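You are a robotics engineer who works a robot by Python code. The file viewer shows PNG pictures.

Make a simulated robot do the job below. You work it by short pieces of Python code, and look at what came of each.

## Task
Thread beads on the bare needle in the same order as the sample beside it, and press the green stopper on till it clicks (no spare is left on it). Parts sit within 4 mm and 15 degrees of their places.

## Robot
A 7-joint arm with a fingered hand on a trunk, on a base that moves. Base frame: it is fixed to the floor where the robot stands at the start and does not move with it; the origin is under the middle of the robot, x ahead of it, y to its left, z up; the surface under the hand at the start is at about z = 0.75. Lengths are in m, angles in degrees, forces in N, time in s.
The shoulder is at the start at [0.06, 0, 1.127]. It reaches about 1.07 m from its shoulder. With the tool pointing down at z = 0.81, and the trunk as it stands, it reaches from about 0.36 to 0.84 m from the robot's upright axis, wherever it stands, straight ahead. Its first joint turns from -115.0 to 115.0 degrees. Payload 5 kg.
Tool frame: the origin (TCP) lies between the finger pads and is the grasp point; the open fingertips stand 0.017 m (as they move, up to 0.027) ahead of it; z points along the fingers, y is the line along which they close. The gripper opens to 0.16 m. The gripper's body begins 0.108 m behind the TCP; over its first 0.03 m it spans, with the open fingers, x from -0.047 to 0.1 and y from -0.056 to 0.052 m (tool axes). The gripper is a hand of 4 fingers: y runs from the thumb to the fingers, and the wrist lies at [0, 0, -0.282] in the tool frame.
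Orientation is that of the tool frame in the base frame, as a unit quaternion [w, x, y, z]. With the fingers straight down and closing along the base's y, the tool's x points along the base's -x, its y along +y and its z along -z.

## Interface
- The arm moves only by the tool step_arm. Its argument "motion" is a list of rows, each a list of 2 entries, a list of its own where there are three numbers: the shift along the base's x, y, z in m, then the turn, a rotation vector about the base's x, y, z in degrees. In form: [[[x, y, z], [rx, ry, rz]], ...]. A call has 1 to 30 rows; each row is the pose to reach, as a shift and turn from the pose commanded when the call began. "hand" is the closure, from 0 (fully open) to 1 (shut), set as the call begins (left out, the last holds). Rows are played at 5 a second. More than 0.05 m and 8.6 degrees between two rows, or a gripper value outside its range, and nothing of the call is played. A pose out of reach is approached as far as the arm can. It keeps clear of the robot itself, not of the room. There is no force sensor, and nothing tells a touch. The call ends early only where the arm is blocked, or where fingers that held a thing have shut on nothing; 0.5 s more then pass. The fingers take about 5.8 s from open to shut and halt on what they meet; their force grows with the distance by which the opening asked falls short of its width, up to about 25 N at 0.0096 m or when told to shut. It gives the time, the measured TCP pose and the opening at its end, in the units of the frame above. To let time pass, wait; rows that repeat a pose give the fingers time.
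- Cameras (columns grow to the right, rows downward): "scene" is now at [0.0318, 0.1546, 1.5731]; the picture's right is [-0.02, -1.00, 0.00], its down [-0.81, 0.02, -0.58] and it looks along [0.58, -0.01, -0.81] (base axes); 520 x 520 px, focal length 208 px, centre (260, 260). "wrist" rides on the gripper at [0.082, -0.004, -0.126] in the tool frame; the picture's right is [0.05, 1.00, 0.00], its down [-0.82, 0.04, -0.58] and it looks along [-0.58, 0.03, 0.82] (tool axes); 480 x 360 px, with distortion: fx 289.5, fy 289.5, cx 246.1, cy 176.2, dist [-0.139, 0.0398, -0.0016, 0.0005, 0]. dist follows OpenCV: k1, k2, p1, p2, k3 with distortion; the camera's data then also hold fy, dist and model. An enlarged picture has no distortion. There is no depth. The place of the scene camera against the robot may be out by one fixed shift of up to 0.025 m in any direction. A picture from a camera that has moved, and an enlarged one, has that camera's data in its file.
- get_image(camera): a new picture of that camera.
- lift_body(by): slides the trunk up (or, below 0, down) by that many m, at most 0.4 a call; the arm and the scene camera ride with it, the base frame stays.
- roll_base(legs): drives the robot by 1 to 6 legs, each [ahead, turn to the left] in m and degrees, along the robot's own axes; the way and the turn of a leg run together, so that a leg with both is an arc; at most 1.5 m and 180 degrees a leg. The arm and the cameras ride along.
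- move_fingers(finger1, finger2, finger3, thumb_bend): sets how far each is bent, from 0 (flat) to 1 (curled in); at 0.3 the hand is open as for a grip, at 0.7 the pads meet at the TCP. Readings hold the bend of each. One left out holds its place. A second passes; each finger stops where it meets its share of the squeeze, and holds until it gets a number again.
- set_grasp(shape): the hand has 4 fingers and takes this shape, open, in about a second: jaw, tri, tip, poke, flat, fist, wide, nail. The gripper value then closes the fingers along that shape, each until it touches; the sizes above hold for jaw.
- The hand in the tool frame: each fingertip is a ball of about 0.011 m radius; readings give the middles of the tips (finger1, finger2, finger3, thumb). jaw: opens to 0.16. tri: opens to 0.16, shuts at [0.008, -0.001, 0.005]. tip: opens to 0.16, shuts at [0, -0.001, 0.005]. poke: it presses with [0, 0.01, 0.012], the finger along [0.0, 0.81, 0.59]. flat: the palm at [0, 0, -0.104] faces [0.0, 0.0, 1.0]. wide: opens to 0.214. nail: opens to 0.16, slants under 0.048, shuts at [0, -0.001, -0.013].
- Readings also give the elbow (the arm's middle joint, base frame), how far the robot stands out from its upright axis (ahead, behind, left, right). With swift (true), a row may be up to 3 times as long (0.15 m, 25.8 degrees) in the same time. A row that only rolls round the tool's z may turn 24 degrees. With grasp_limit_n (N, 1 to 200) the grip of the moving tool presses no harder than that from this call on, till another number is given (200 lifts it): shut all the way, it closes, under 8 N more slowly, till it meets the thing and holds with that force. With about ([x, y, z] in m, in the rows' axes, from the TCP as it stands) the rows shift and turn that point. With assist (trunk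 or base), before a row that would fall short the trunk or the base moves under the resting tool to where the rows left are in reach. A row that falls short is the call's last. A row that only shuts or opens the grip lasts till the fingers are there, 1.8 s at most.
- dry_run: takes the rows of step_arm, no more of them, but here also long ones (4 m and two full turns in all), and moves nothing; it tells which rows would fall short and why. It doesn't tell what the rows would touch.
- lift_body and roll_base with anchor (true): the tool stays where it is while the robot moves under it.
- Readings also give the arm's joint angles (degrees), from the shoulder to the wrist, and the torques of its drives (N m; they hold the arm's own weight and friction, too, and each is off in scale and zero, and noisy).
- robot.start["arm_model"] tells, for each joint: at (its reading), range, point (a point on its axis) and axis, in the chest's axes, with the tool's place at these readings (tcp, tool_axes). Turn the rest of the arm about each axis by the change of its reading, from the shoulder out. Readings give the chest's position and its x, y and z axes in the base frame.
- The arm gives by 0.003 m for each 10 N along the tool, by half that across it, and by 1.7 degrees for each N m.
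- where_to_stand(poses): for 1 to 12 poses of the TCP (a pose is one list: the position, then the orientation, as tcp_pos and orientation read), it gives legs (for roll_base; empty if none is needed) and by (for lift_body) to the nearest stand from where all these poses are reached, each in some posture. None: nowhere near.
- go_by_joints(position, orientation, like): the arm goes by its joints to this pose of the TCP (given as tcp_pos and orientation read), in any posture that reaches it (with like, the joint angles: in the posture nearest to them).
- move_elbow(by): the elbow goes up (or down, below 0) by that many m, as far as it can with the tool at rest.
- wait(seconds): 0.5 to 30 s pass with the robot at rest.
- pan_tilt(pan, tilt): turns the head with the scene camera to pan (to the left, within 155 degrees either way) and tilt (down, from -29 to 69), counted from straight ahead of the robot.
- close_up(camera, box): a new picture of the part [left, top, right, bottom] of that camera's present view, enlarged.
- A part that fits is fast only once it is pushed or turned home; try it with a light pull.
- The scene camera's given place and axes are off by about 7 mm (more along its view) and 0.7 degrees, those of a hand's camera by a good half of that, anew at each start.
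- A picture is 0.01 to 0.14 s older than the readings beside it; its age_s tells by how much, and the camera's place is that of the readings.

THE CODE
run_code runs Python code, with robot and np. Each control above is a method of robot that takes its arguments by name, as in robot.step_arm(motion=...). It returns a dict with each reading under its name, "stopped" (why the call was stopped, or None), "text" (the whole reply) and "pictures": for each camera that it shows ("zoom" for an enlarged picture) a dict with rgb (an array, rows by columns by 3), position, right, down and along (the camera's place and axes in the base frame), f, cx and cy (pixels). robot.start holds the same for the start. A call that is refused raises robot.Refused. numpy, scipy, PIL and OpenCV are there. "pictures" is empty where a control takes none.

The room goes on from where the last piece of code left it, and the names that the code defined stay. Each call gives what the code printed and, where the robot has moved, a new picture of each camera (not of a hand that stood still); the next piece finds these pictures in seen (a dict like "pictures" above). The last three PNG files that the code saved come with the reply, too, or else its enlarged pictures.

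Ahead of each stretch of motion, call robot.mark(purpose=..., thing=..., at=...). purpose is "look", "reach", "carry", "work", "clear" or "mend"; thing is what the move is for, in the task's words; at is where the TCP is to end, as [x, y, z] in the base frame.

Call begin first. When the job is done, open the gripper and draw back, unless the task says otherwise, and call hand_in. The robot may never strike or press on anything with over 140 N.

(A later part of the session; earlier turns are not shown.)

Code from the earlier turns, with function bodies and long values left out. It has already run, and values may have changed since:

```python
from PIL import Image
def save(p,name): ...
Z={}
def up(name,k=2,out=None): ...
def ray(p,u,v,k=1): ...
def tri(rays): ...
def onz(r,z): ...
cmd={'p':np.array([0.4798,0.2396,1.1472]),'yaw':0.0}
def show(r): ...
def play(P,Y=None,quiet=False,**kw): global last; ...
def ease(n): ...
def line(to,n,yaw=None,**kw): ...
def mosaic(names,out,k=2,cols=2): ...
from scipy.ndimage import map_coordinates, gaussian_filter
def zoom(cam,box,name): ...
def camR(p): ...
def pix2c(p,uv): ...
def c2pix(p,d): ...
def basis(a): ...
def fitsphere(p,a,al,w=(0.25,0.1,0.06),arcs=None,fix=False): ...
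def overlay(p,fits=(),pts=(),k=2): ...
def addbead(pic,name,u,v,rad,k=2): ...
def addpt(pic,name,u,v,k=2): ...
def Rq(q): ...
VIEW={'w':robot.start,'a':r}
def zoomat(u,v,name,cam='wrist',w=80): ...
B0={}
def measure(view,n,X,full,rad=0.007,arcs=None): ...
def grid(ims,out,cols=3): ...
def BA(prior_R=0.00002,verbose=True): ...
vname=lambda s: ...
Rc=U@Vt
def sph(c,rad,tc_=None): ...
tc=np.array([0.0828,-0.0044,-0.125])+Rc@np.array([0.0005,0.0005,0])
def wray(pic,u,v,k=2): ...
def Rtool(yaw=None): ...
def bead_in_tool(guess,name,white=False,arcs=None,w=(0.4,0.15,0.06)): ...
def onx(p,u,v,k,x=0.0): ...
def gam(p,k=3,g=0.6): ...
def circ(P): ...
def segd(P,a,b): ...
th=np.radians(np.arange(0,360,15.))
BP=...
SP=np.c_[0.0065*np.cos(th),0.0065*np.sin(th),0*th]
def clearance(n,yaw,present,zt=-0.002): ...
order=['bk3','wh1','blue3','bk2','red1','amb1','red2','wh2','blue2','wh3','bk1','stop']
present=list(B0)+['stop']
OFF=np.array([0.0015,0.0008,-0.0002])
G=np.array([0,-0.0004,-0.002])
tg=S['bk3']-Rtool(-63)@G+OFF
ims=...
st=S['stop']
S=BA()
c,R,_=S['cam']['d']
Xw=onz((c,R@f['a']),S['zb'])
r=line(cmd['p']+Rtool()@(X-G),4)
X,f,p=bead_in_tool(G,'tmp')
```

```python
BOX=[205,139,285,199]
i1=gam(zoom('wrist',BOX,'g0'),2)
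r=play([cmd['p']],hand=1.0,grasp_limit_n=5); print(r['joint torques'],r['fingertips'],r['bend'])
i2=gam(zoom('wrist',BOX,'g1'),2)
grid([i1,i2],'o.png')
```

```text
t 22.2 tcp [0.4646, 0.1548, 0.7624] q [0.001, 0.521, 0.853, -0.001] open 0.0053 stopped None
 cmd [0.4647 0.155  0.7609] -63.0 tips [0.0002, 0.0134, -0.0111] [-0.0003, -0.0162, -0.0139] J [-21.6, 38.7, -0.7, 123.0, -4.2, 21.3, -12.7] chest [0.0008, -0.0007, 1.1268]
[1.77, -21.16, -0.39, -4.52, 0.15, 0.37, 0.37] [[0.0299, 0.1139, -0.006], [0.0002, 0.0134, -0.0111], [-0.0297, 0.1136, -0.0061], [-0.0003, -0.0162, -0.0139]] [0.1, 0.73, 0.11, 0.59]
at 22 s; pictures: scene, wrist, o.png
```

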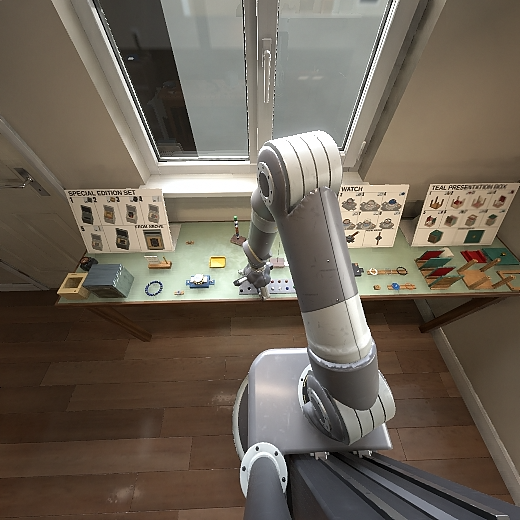

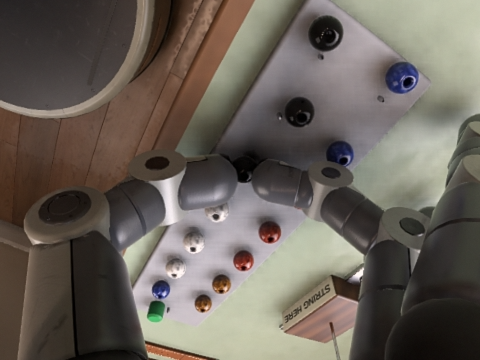

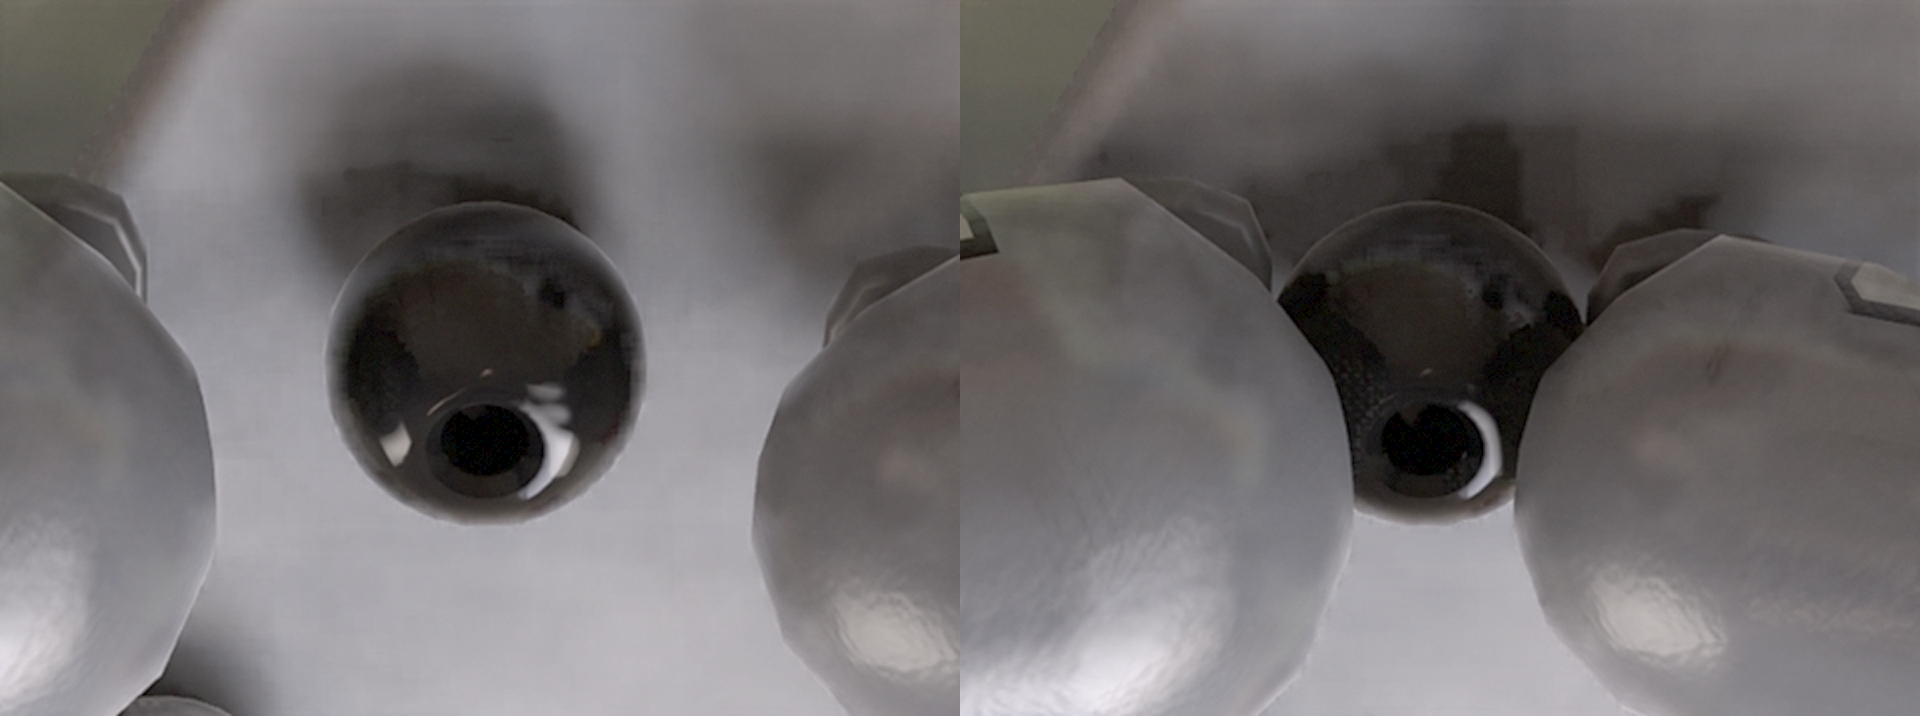

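```python
robot.mark(purpose='carry',thing='black bead',at=[0.602,0.06,0.935])
r=line(cmd['p']+[0,0,0.005],2); print(r['joint torques'],r['fingertips'])
i1=gam(zoom('wrist',BOX,'g2'),2)
grid([i2,i1],'o.png')
```

```text
t 23.1 tcp [0.4653, 0.1556, 0.7645] q [0.001, 0.521, 0.853, -0.002] open 0.0052 stopped None
 cmd [0.4647 0.155  0.7659] -63.0 tips [0.0002, 0.0134, -0.0111] [-0.0003, -0.0162, -0.0139] J [-21.6, 38.1, -0.7, 123.1, -4.3, 21.9, -12.8] chest [0.0007, -0.0007, 1.1268]
[1.58, -21.7, -0.28, -5.94, 0.13, -0.02, 0.3] [[0.0297, 0.1001, 0.0015], [0.0002, 0.0134, -0.0111], [-0.0308, 0.1007, 0.0019], [-0.0003, -0.0162, -0.0139]]
at 23 s; pictures: scene, wrist, o.png
```

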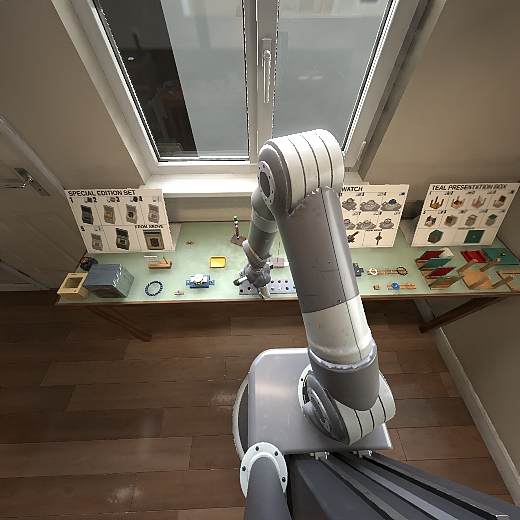

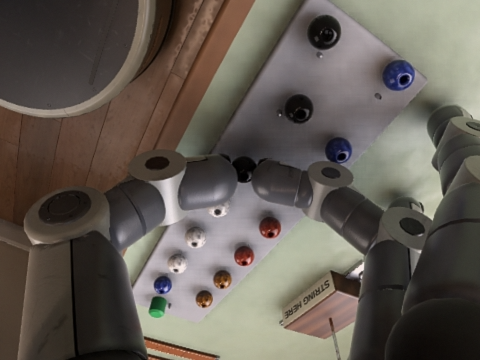

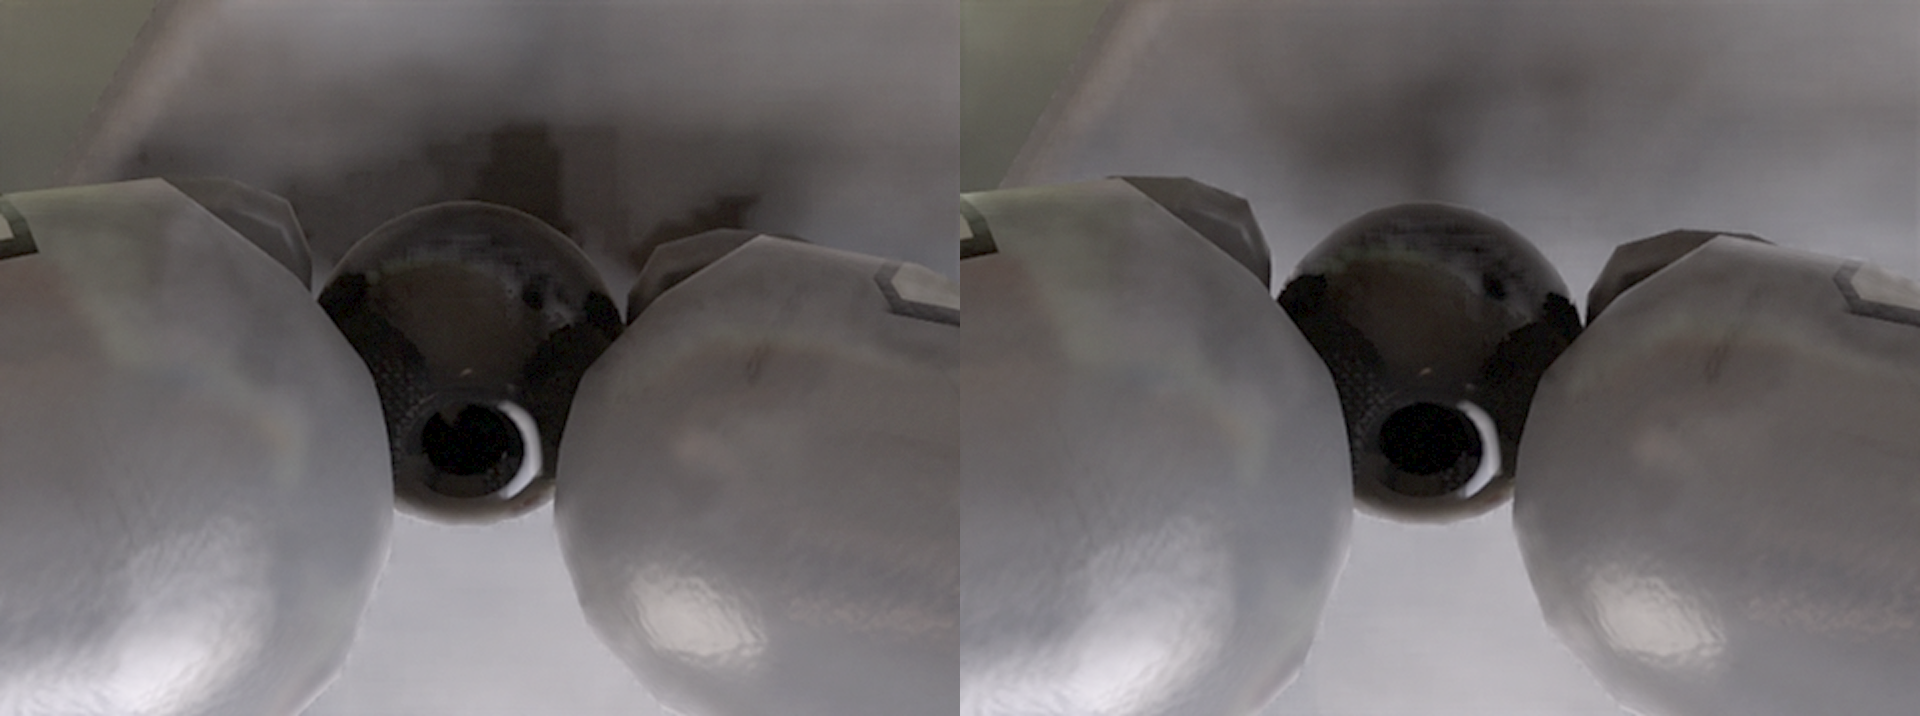

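```python
def bez(Ps,n):
    from math import comb
    Ps=np.array(Ps,float);m=len(Ps)-1;t=np.linspace(0,1,400)
    C=sum(comb(m,i)*((1-t)**(m-i)*t**i)[:,None]*Ps[i] for i in range(m+1))
    s=np.r_[0,np.cumsum(np.linalg.norm(np.diff(C,axis=0),axis=1))];q=ease(n)*s[-1]
    return np.stack([np.interp(q,s,C[:,k]) for k in range(3)],1)
def chain(pts,rad):
    out=[]
    for a,b in zip(pts[:-1],pts[1:]):
        for t in np.linspace(0,1,8): out.append(np.r_[np.array(a)*(1-t)+np.array(b)*t,rad])
    return out
HM=chain([(0,0.013,-0.012),(0,0.046,-0.02),(0,0.07,-0.045),(0,0.04,-0.11)],0.013)+chain([(0,-0.016,-0.014),(0,-0.047,-0.02),(0,-0.075,-0.04),(0,-0.04,-0.11)],0.016)
SPARE=[]
for x in (0.03,-0.03):
    for tip in [(0.125,-0.014),(0.114,-0.006),(0.1,0.0015)]: SPARE+=chain([(x,0.04,-0.11),(x,*tip)],0.013)
HM=np.array(HM+SPARE+[np.r_[0,0,-0.15,0.075],np.r_[0.09,0,-0.13,0.025],np.r_[-0.07,0,-0.17,0.03]])
def needle_clear(P,Y):
    P=np.vstack([cmd['p'],P]);Y=np.r_[cmd['yaw'],Y];out=[]
    for i in range(len(P)-1):
        d=[]
        for t in (0.33,0.66,1):
            W=HM[:,:3]@Rtool(Y[i]*(1-t)+Y[i+1]*t).T+P[i]*(1-t)+P[i+1]*t
            d.append((segd(W,S['base'],S['tip'])-HM[:,3]).min())
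        out.append(min(d))
    return np.round(np.array(out)*1000)
OFF=np.array([0.0023,0.0013,-0.0002])
hov=S['tip']+OFF+[0,0,0.00635+0.012-0.002]-Rtool(-45)@np.array([-0.0004,-0.0008,0])
p0=cmd['p'];P=bez([p0,p0+[0,0,0.13],[p0[0]+0.03,p0[1]-0.02,0.97],hov+[-0.02,0.014,0.02],hov],14);Y=-63+18*ease(14)
print(needle_clear(P,Y),np.linalg.norm(np.diff(P,axis=0),axis=1).max())
robot.mark(purpose='carry',thing='black bead',at=list(hov))
r=play(P,Y); print(r['fingertips'])
i1=gam(zoom('wrist',BOX,'g3'),2,0.8)
i2=gam(zoom('wrist',[165,40,325,160],'e0'),2,0.8)
grid([i1,i2],'o.png')
zoom('scene',[235,185,322,272],'s4'); up('s4',3)
```

```text
[81. 82. 85. 91. 99. 99. 94. 88. 76. 56. 39. 27. 19. 17.] 0.03160884484584967
t 26.3 tcp [0.6042, 0.0594, 0.9355] q [0.001, 0.383, 0.924, 0.001] open 0.0052 stopped None
 cmd [0.6029 0.0608 0.9347] -45.0 tips [0.0002, 0.0134, -0.0111] [-0.0003, -0.0162, -0.0139] J [-6.4, 29.2, -0.1, 101.8, -15.2, 57.1, -53.9] chest [0.0009, -0.0007, 1.1263]
[[0.03, 0.1004, 0.0022], [0.0002, 0.0134, -0.0111], [-0.0308, 0.1007, 0.0019], [-0.0003, -0.0162, -0.0139]]
at 26 s; pictures: scene, wrist, o.png, s4.png
```

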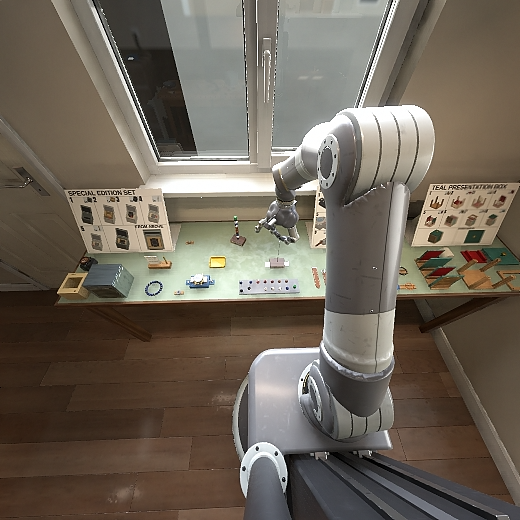

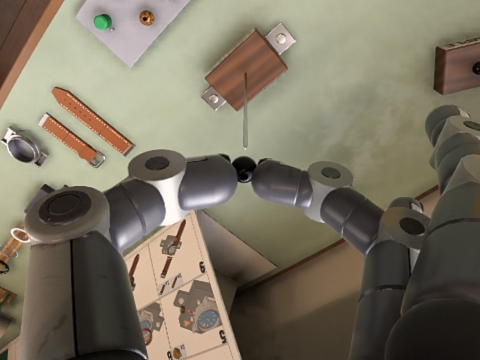

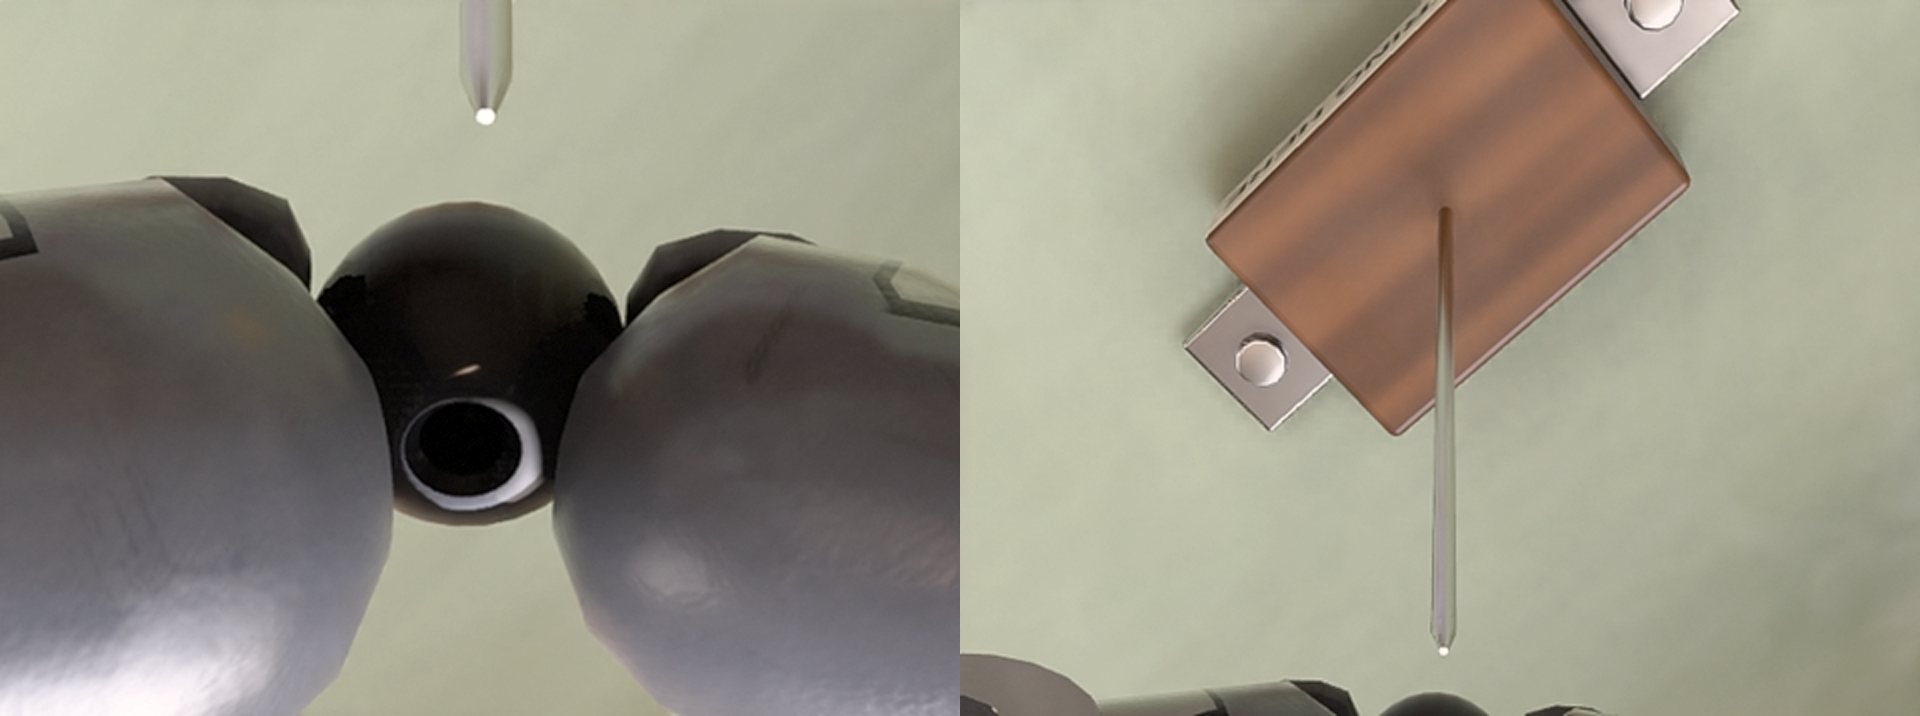

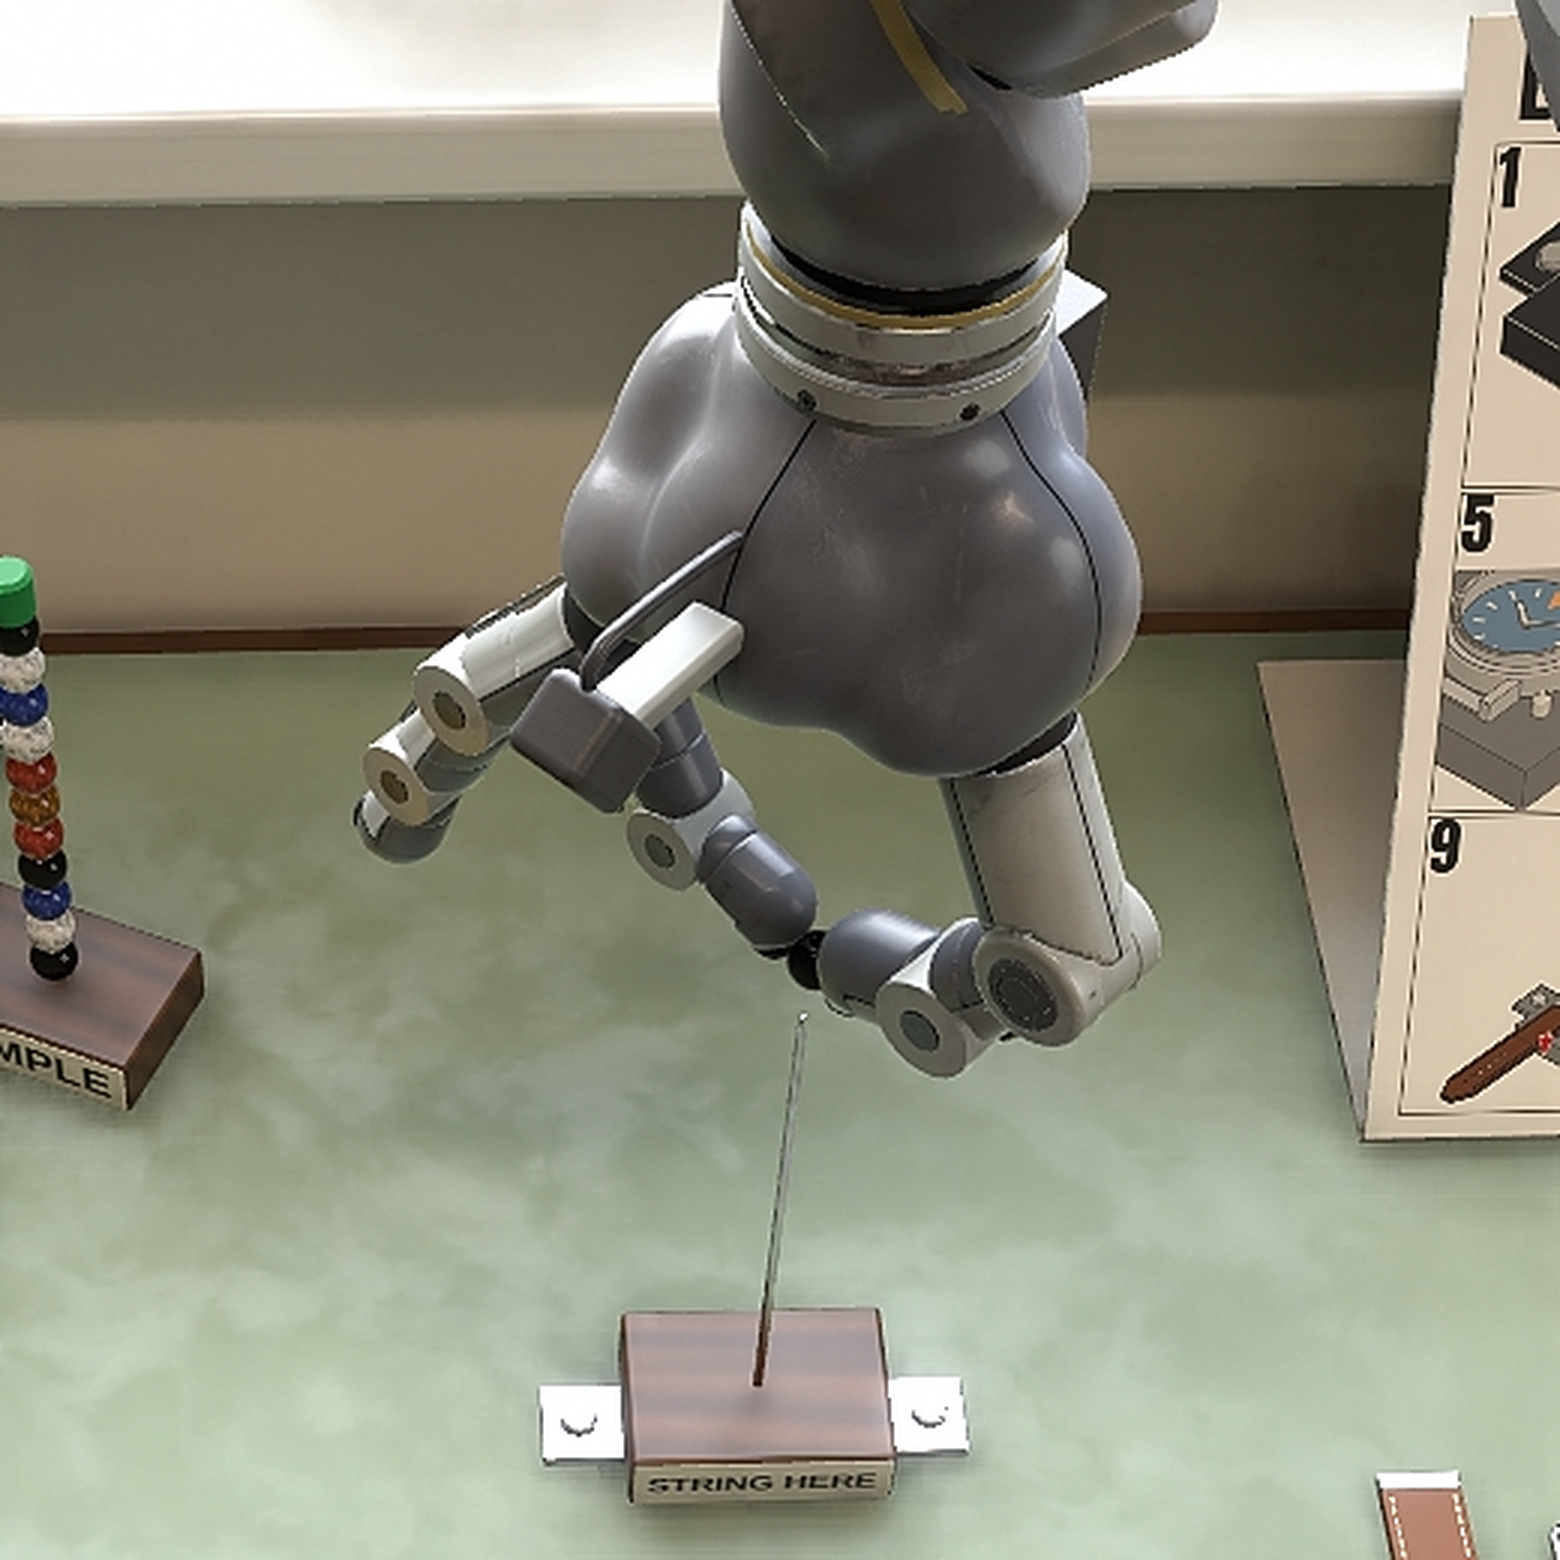

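```python
VIEW['e']=r
Z['e_tip']=zoom('wrist',BOX,'e_tip')
def findtip(p,uv,rad=25):
    g=gaussian_filter(p['rgb'].astype(float).min(2),1.5);H,W=g.shape;yy,xx=np.mgrid[:H,:W]
    m=(xx-uv[0])**2+(yy-uv[1])**2<rad*rad;j=np.unravel_index((g*m).argmax(),g.shape)
    g0=p['rgb'].astype(float).min(2);near=(xx-j[1])**2+(yy-j[0])**2<81;bg=np.median(g0[m]);w=np.clip(g0-(bg+g[j])/2,0,None)*near
    return np.array([(w*xx).sum(),(w*yy).sum()])/w.sum()
ut=findtip(Z['e_tip'],(243,58));print(ut); addpt('e_tip','tip',*ut,k=1)
pb=zoomat(246,72,'e_base'); 
im=measure('e','amb2',S['amb2'],seen['wrist'])
ARC=[(200,345),(68,115)]
Xb,fb,p=bead_in_tool([-0.0004,-0.0008,-0.002],'tmp',arcs=ARC,w=(0.1,0.05,0.04))
ps=zoom('scene',[266,227,294,255],'s5')
grid([gam(pb,2,0.8),overlay(p,[fb]),im,gam(ps,2,0.7)],'o.png',2); print(ps['f'])
```

```text
[242.3989  57.7849]
e_amb2 0.98 [0.4975 0.0229 0.7553]
tmp inl 0.98 bead in tool [-0.0001 -0.0011 -0.0025] cam [0.5414 0.1141 1.0604]
3328.6
at 26 s; pictures: none, as the robot has not moved
```

View /workdir/runs/start0/o.png

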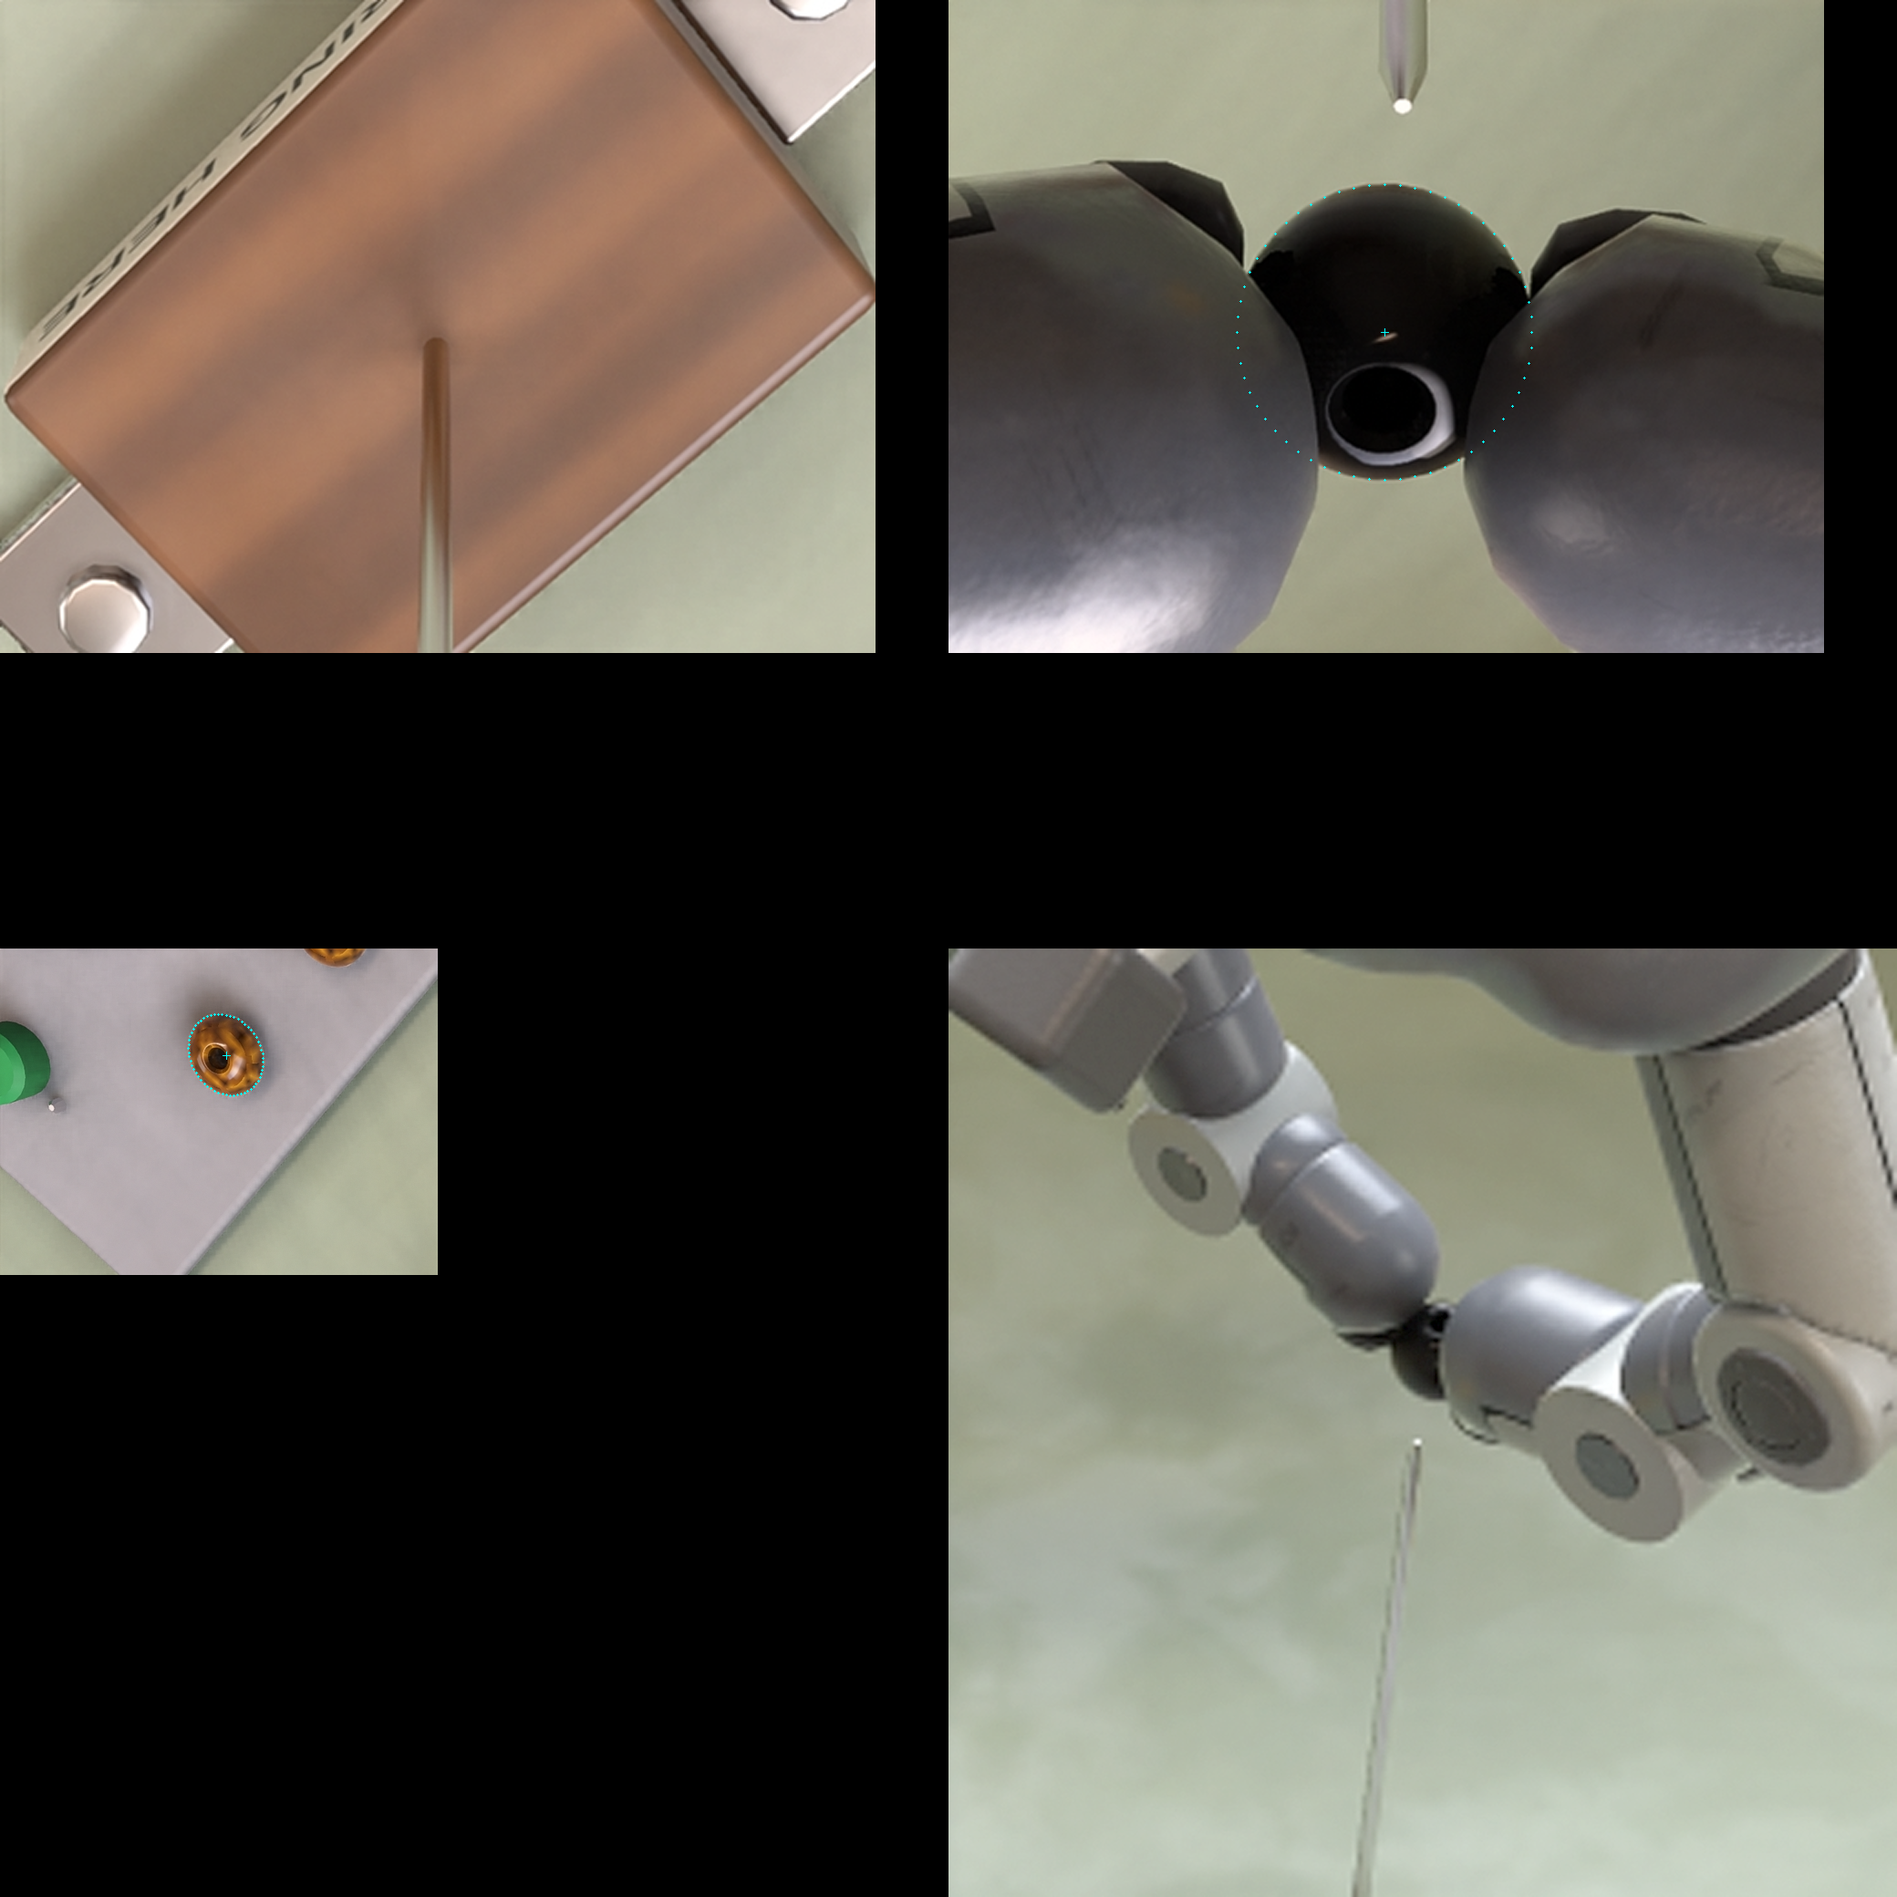

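```python
addpt('e_base','base',477.5,383)
st=S['stop'];S=BA(verbose=False);S['stop']=st
print(S['tip'],S['base'],S['zb'],S['he'],S['cam']['e'][0],S['cam']['e'][2])
c,R,_=S['cam']['e']; Xt=tc+Rc@R.T@(S['tip']-c); vert=Rc@R.T@[0,0,-1]
print('tip in tool',Xt,'down in tool',vert,'bead',Xb,'delta base',R@Rc.T@(Xt-Xb))
# two-camera difference
def scene_delta(ps,uv_b,uv_t,Xb,ut,pw,k=2):
    o,db=ray(ps,*uv_b,k);_,dt=ray(ps,*uv_t,k);D=0.877
    dw=Rc@pix2c(pw,ut)[0];Rt=Rtool()
    # tip=tc+s*dw ; bead - tip in base must lie on bead's scene ray
    A=np.c_[Rt@dw,db];b=Rt@(Xb-tc)+dt*D
    x,res,_,_=np.linalg.lstsq(A,b,rcond=None);T=tc+x[0]*dw
    return T,Rt@(T-Xb),np.sqrt(res)
print(scene_delta(ps,(539.4,441.4),(514,540.5),Xb,ut,Z['e_tip']))
```

```text
[0.6007 0.0593 0.9187] [0.6007 0.0593 0.7691] 0.7634775110742945 [-0.0004 -0.0011 -0.0007 -0.0024  0.0009 -0.0017] [0.5401 0.1144 1.0601] [-0.0001 -0.0002 -0.0003  0.0007 -0.0018 -0.0001]
tip in tool [ 0.0013 -0.0004  0.0165] down in tool [ 0.0053 -0.0012  1.    ] bead [-0.0001 -0.0011 -0.0025] delta base [-0.0004  0.0014 -0.019 ]
(array([ 0.0016, -0.0004,  0.016 ]), array([-0.0007,  0.0017, -0.0184]), array([0.0002]))
at 26 s; pictures: none, as the robot has not moved
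```

```python
robot.mark(purpose='carry',thing='black bead',at=list(cmd['p']+[-0.0005,0.0015,-0.03]))
r=line(cmd['p']+[-0.0005,0.0015,-0.004],2)
pw=zoom('wrist',BOX,'tmp2');ut=findtip(pw,(236,83));print(ut)
Xb,fb,p=bead_in_tool(Xb,'tmp',arcs=ARC,w=(0.1,0.05,0.04))
dw=Rc@pix2c(pw,ut)[0]; print('tip if z=0.0123',tc+dw*(0.0123-tc[2])/dw[2])
ps=zoom('scene',[266,227,294,255],'s6')
grid([gam(pw,2,0.8),gam(ps,2,0.7)[180:896,100:940]],'o.png',2)
```

```text
t 26.9 tcp [0.6022, 0.0604, 0.9312] q [0.002, 0.383, 0.924, 0.0] open 0.0052 stopped None
 cmd [0.6024 0.0623 0.9307] -45.0 tips [0.0002, 0.0134, -0.0111] [-0.0003, -0.0162, -0.0139] J [-6.6, 29.5, -0.1, 102.1, -15.0, 56.3, -53.3] chest [0.0008, -0.0008, 1.1263]
[238.6889  99.2289]
tmp inl 0.98 bead in tool [-0.0001 -0.0011 -0.0025] cam [0.5398 0.1156 1.0547]
tip if z=0.0123 [-0.0007 -0.0006  0.0123]
at 27 s; pictures: scene, wrist, o.png
```

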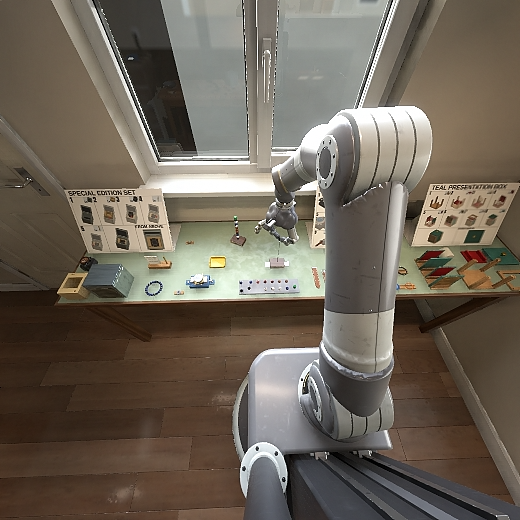

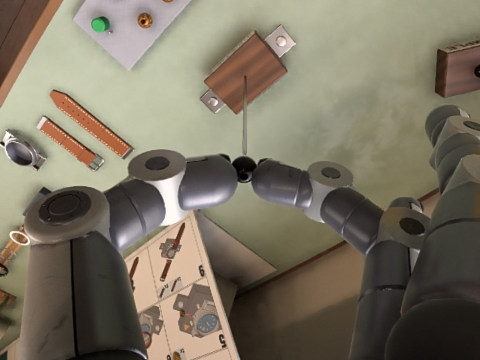

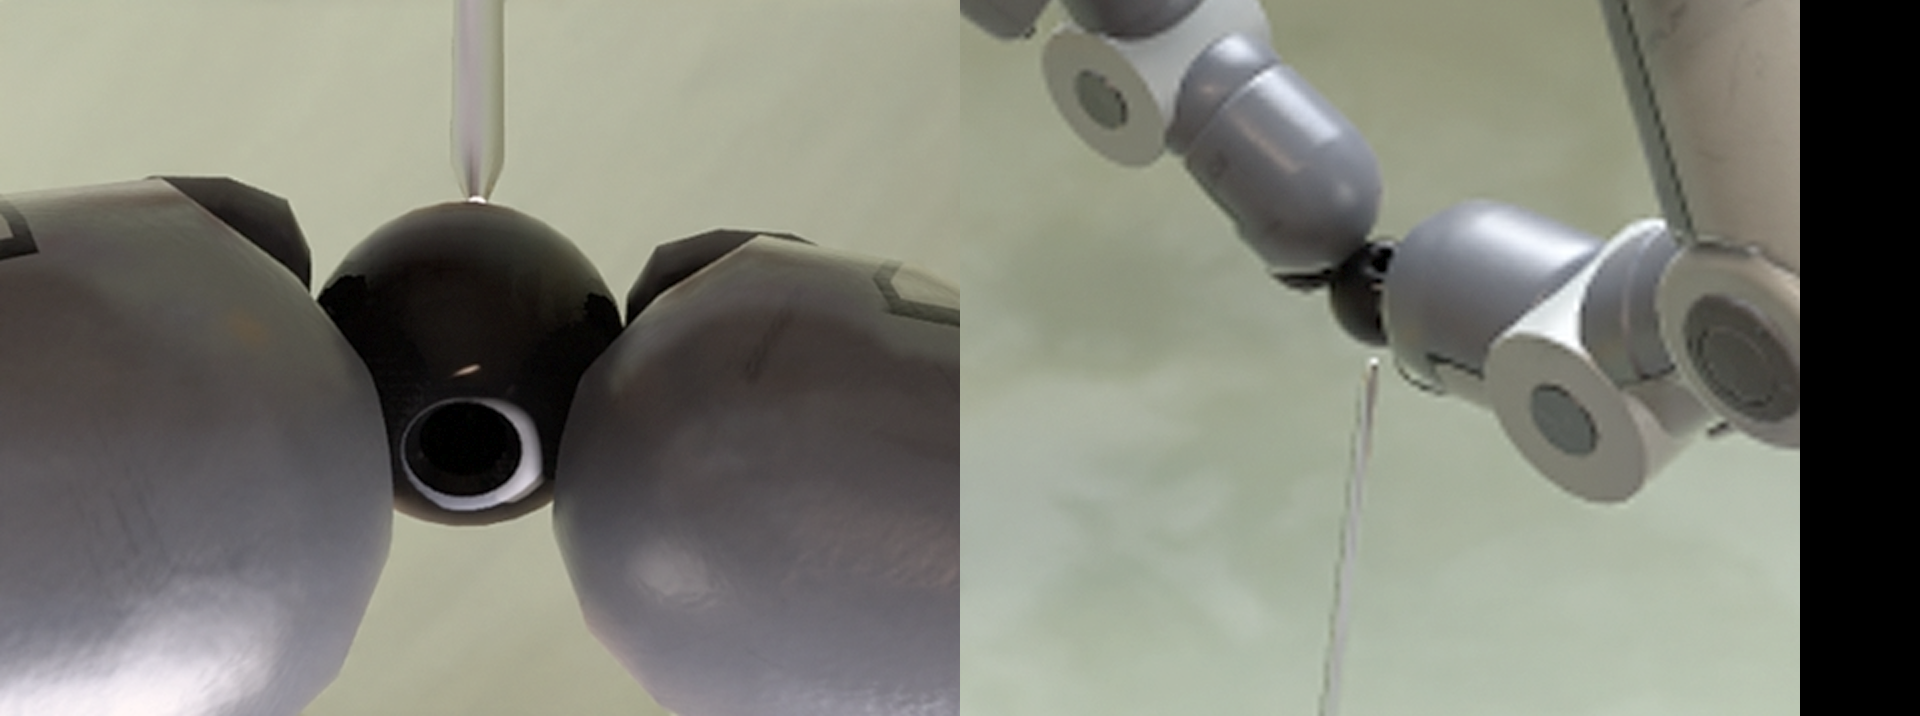

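```python
print(scene_delta(ps,(1383-960+100,293+180),(1374-960+100,362+180),Xb,np.array([238.5,102]),pw))
r=line(cmd['p']+[0.0004,0.0,-0.026],7); print(r['joint torques'])
pw=zoom('wrist',BOX,'tmp2')
Xb,fb,p=bead_in_tool(Xb,'tmp',arcs=ARC,w=(0.1,0.05,0.04))
ps=zoom('scene',[266,227,294,255],'s6')
grid([gam(pw,2,0.8),gam(ps,2,0.7)[180:896,100:940]],'o.png',2)
```

```text
(array([-0.0008, -0.0006,  0.0119]), array([ 0.0009, -0.0002, -0.0144]), array([0.0002]))
t 28.5 tcp [0.6017, 0.0622, 0.906] q [0.002, 0.383, 0.924, 0.0] open 0.0053 stopped None
 cmd [0.6028 0.0623 0.9047] -45.0 tips [0.0002, 0.0134, -0.0111] [-0.0003, -0.0162, -0.0139] J [-6.5, 31.7, 0.1, 102.9, -14.1, 52.7, -52.2] chest [0.0009, -0.0009, 1.1264]
[1.27, -23.77, 0.55, -8.83, 0.36, 0.38, 0.34]
tmp inl 0.95 bead in tool [-0.0003 -0.0011 -0.0025] cam [0.5398 0.1157 1.0295]
at 29 s; pictures: scene, wrist, o.png
```

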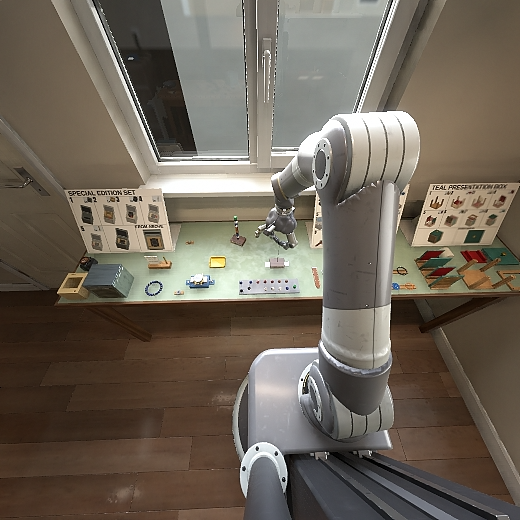

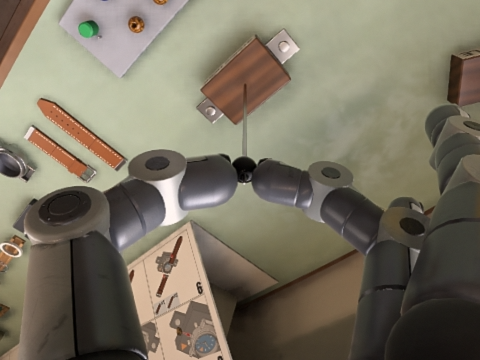

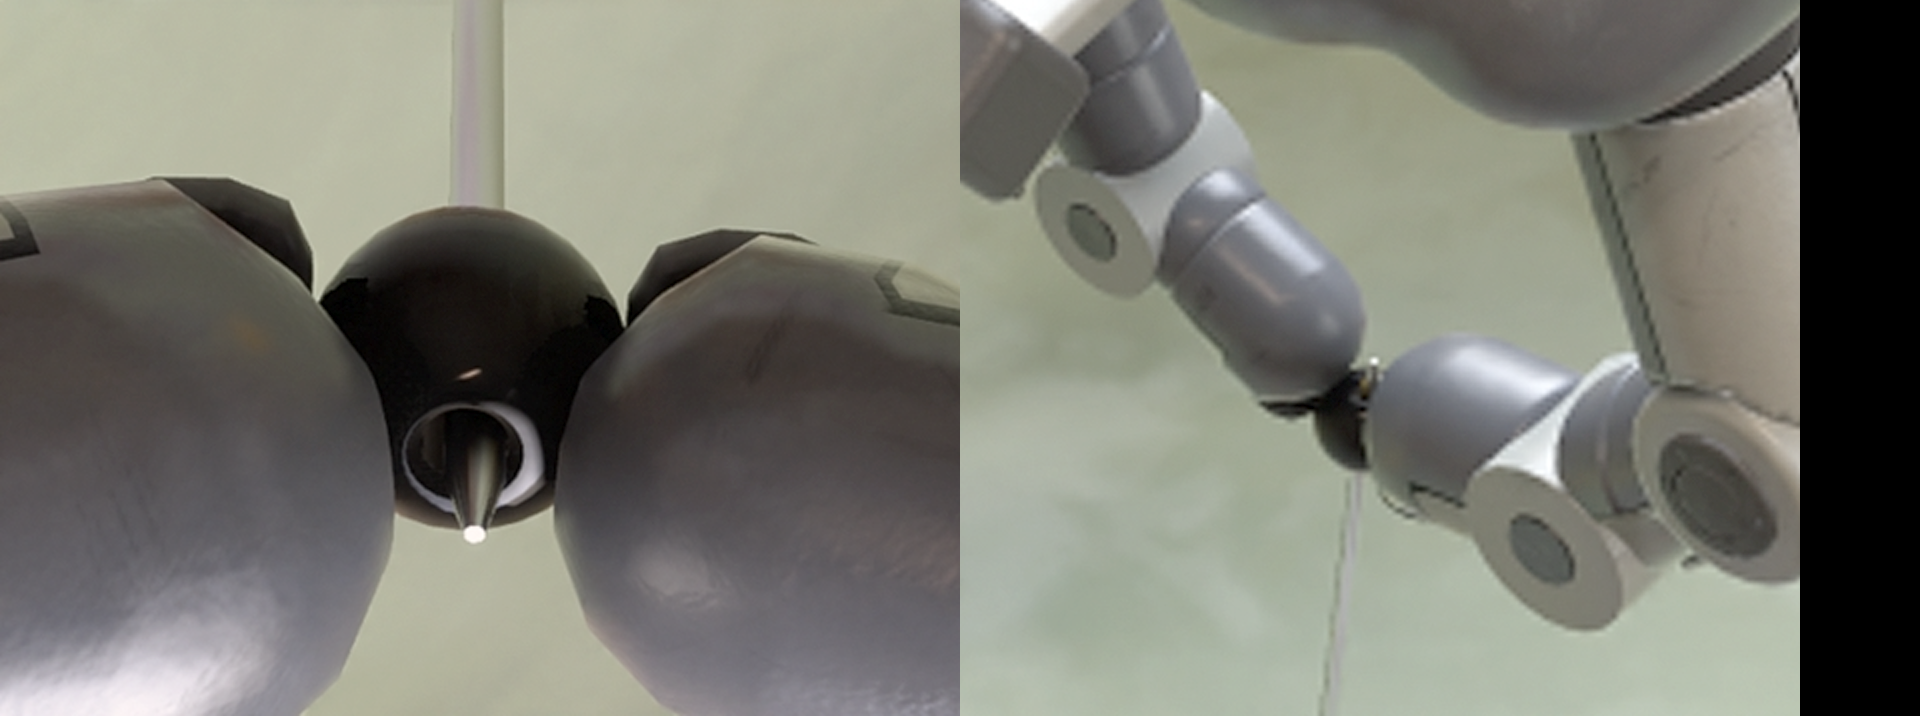

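```python
robot.mark(purpose='carry',thing='black bead',at=[0.6035,0.0619,0.862])
r=line([0.6035,0.0619,0.862],6); print(r['joint torques'])
i1=gam(zoom('wrist',BOX,'tmp2'),2,0.8)
Xb,fb,p=bead_in_tool(Xb,'tmp',arcs=ARC,w=(0.1,0.05,0.04))
robot.mark(purpose='clear',thing='black bead',at=list(cmd['p']))
r=play([cmd['p']],hand=0.87); print(r['fingertips'])
i2=gam(zoom('wrist',[165,70,325,190],'tmp2'),2,0.8)
grid([i1,i2],'o.png',2)
zoom('scene',[235,200,322,287],'s4'); up('s4',2)
```

```text
t 30.0 tcp [0.6031, 0.0612, 0.8636] q [0.002, 0.383, 0.924, 0.0] open 0.0053 stopped None
 cmd [0.6035 0.0619 0.862 ] -45.0 tips [0.0002, 0.0134, -0.0111] [-0.0003, -0.0162, -0.0139] J [-6.4, 36.0, 0.3, 103.2, -12.8, 47.3, -50.4] chest [0.0007, -0.0008, 1.1263]
[1.38, -25.54, 0.32, -8.39, 0.43, 0.02, 0.42]
tmp inl 0.91 bead in tool [-0.0002 -0.0016 -0.0026] cam [0.5408 0.1172 0.9882]
t 31.3 tcp [0.6034, 0.0613, 0.8639] q [0.002, 0.383, 0.924, 0.0] open 0.0201 stopped None
 cmd [0.6035 0.0619 0.862 ] -45.0 tips [-0.0001, 0.021, -0.0105] [0.0002, -0.0229, -0.0138] J [-6.3, 35.9, 0.3, 103.2, -12.7, 47.2, -50.4] chest [0.0007, -0.0008, 1.1263]
[[0.0305, 0.1234, -0.0125], [-0.0001, 0.021, -0.0105], [-0.0297, 0.1242, -0.0141], [0.0002, -0.0229, -0.0138]]
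at 31 s; pictures: scene, wrist, o.png, s4.png
```

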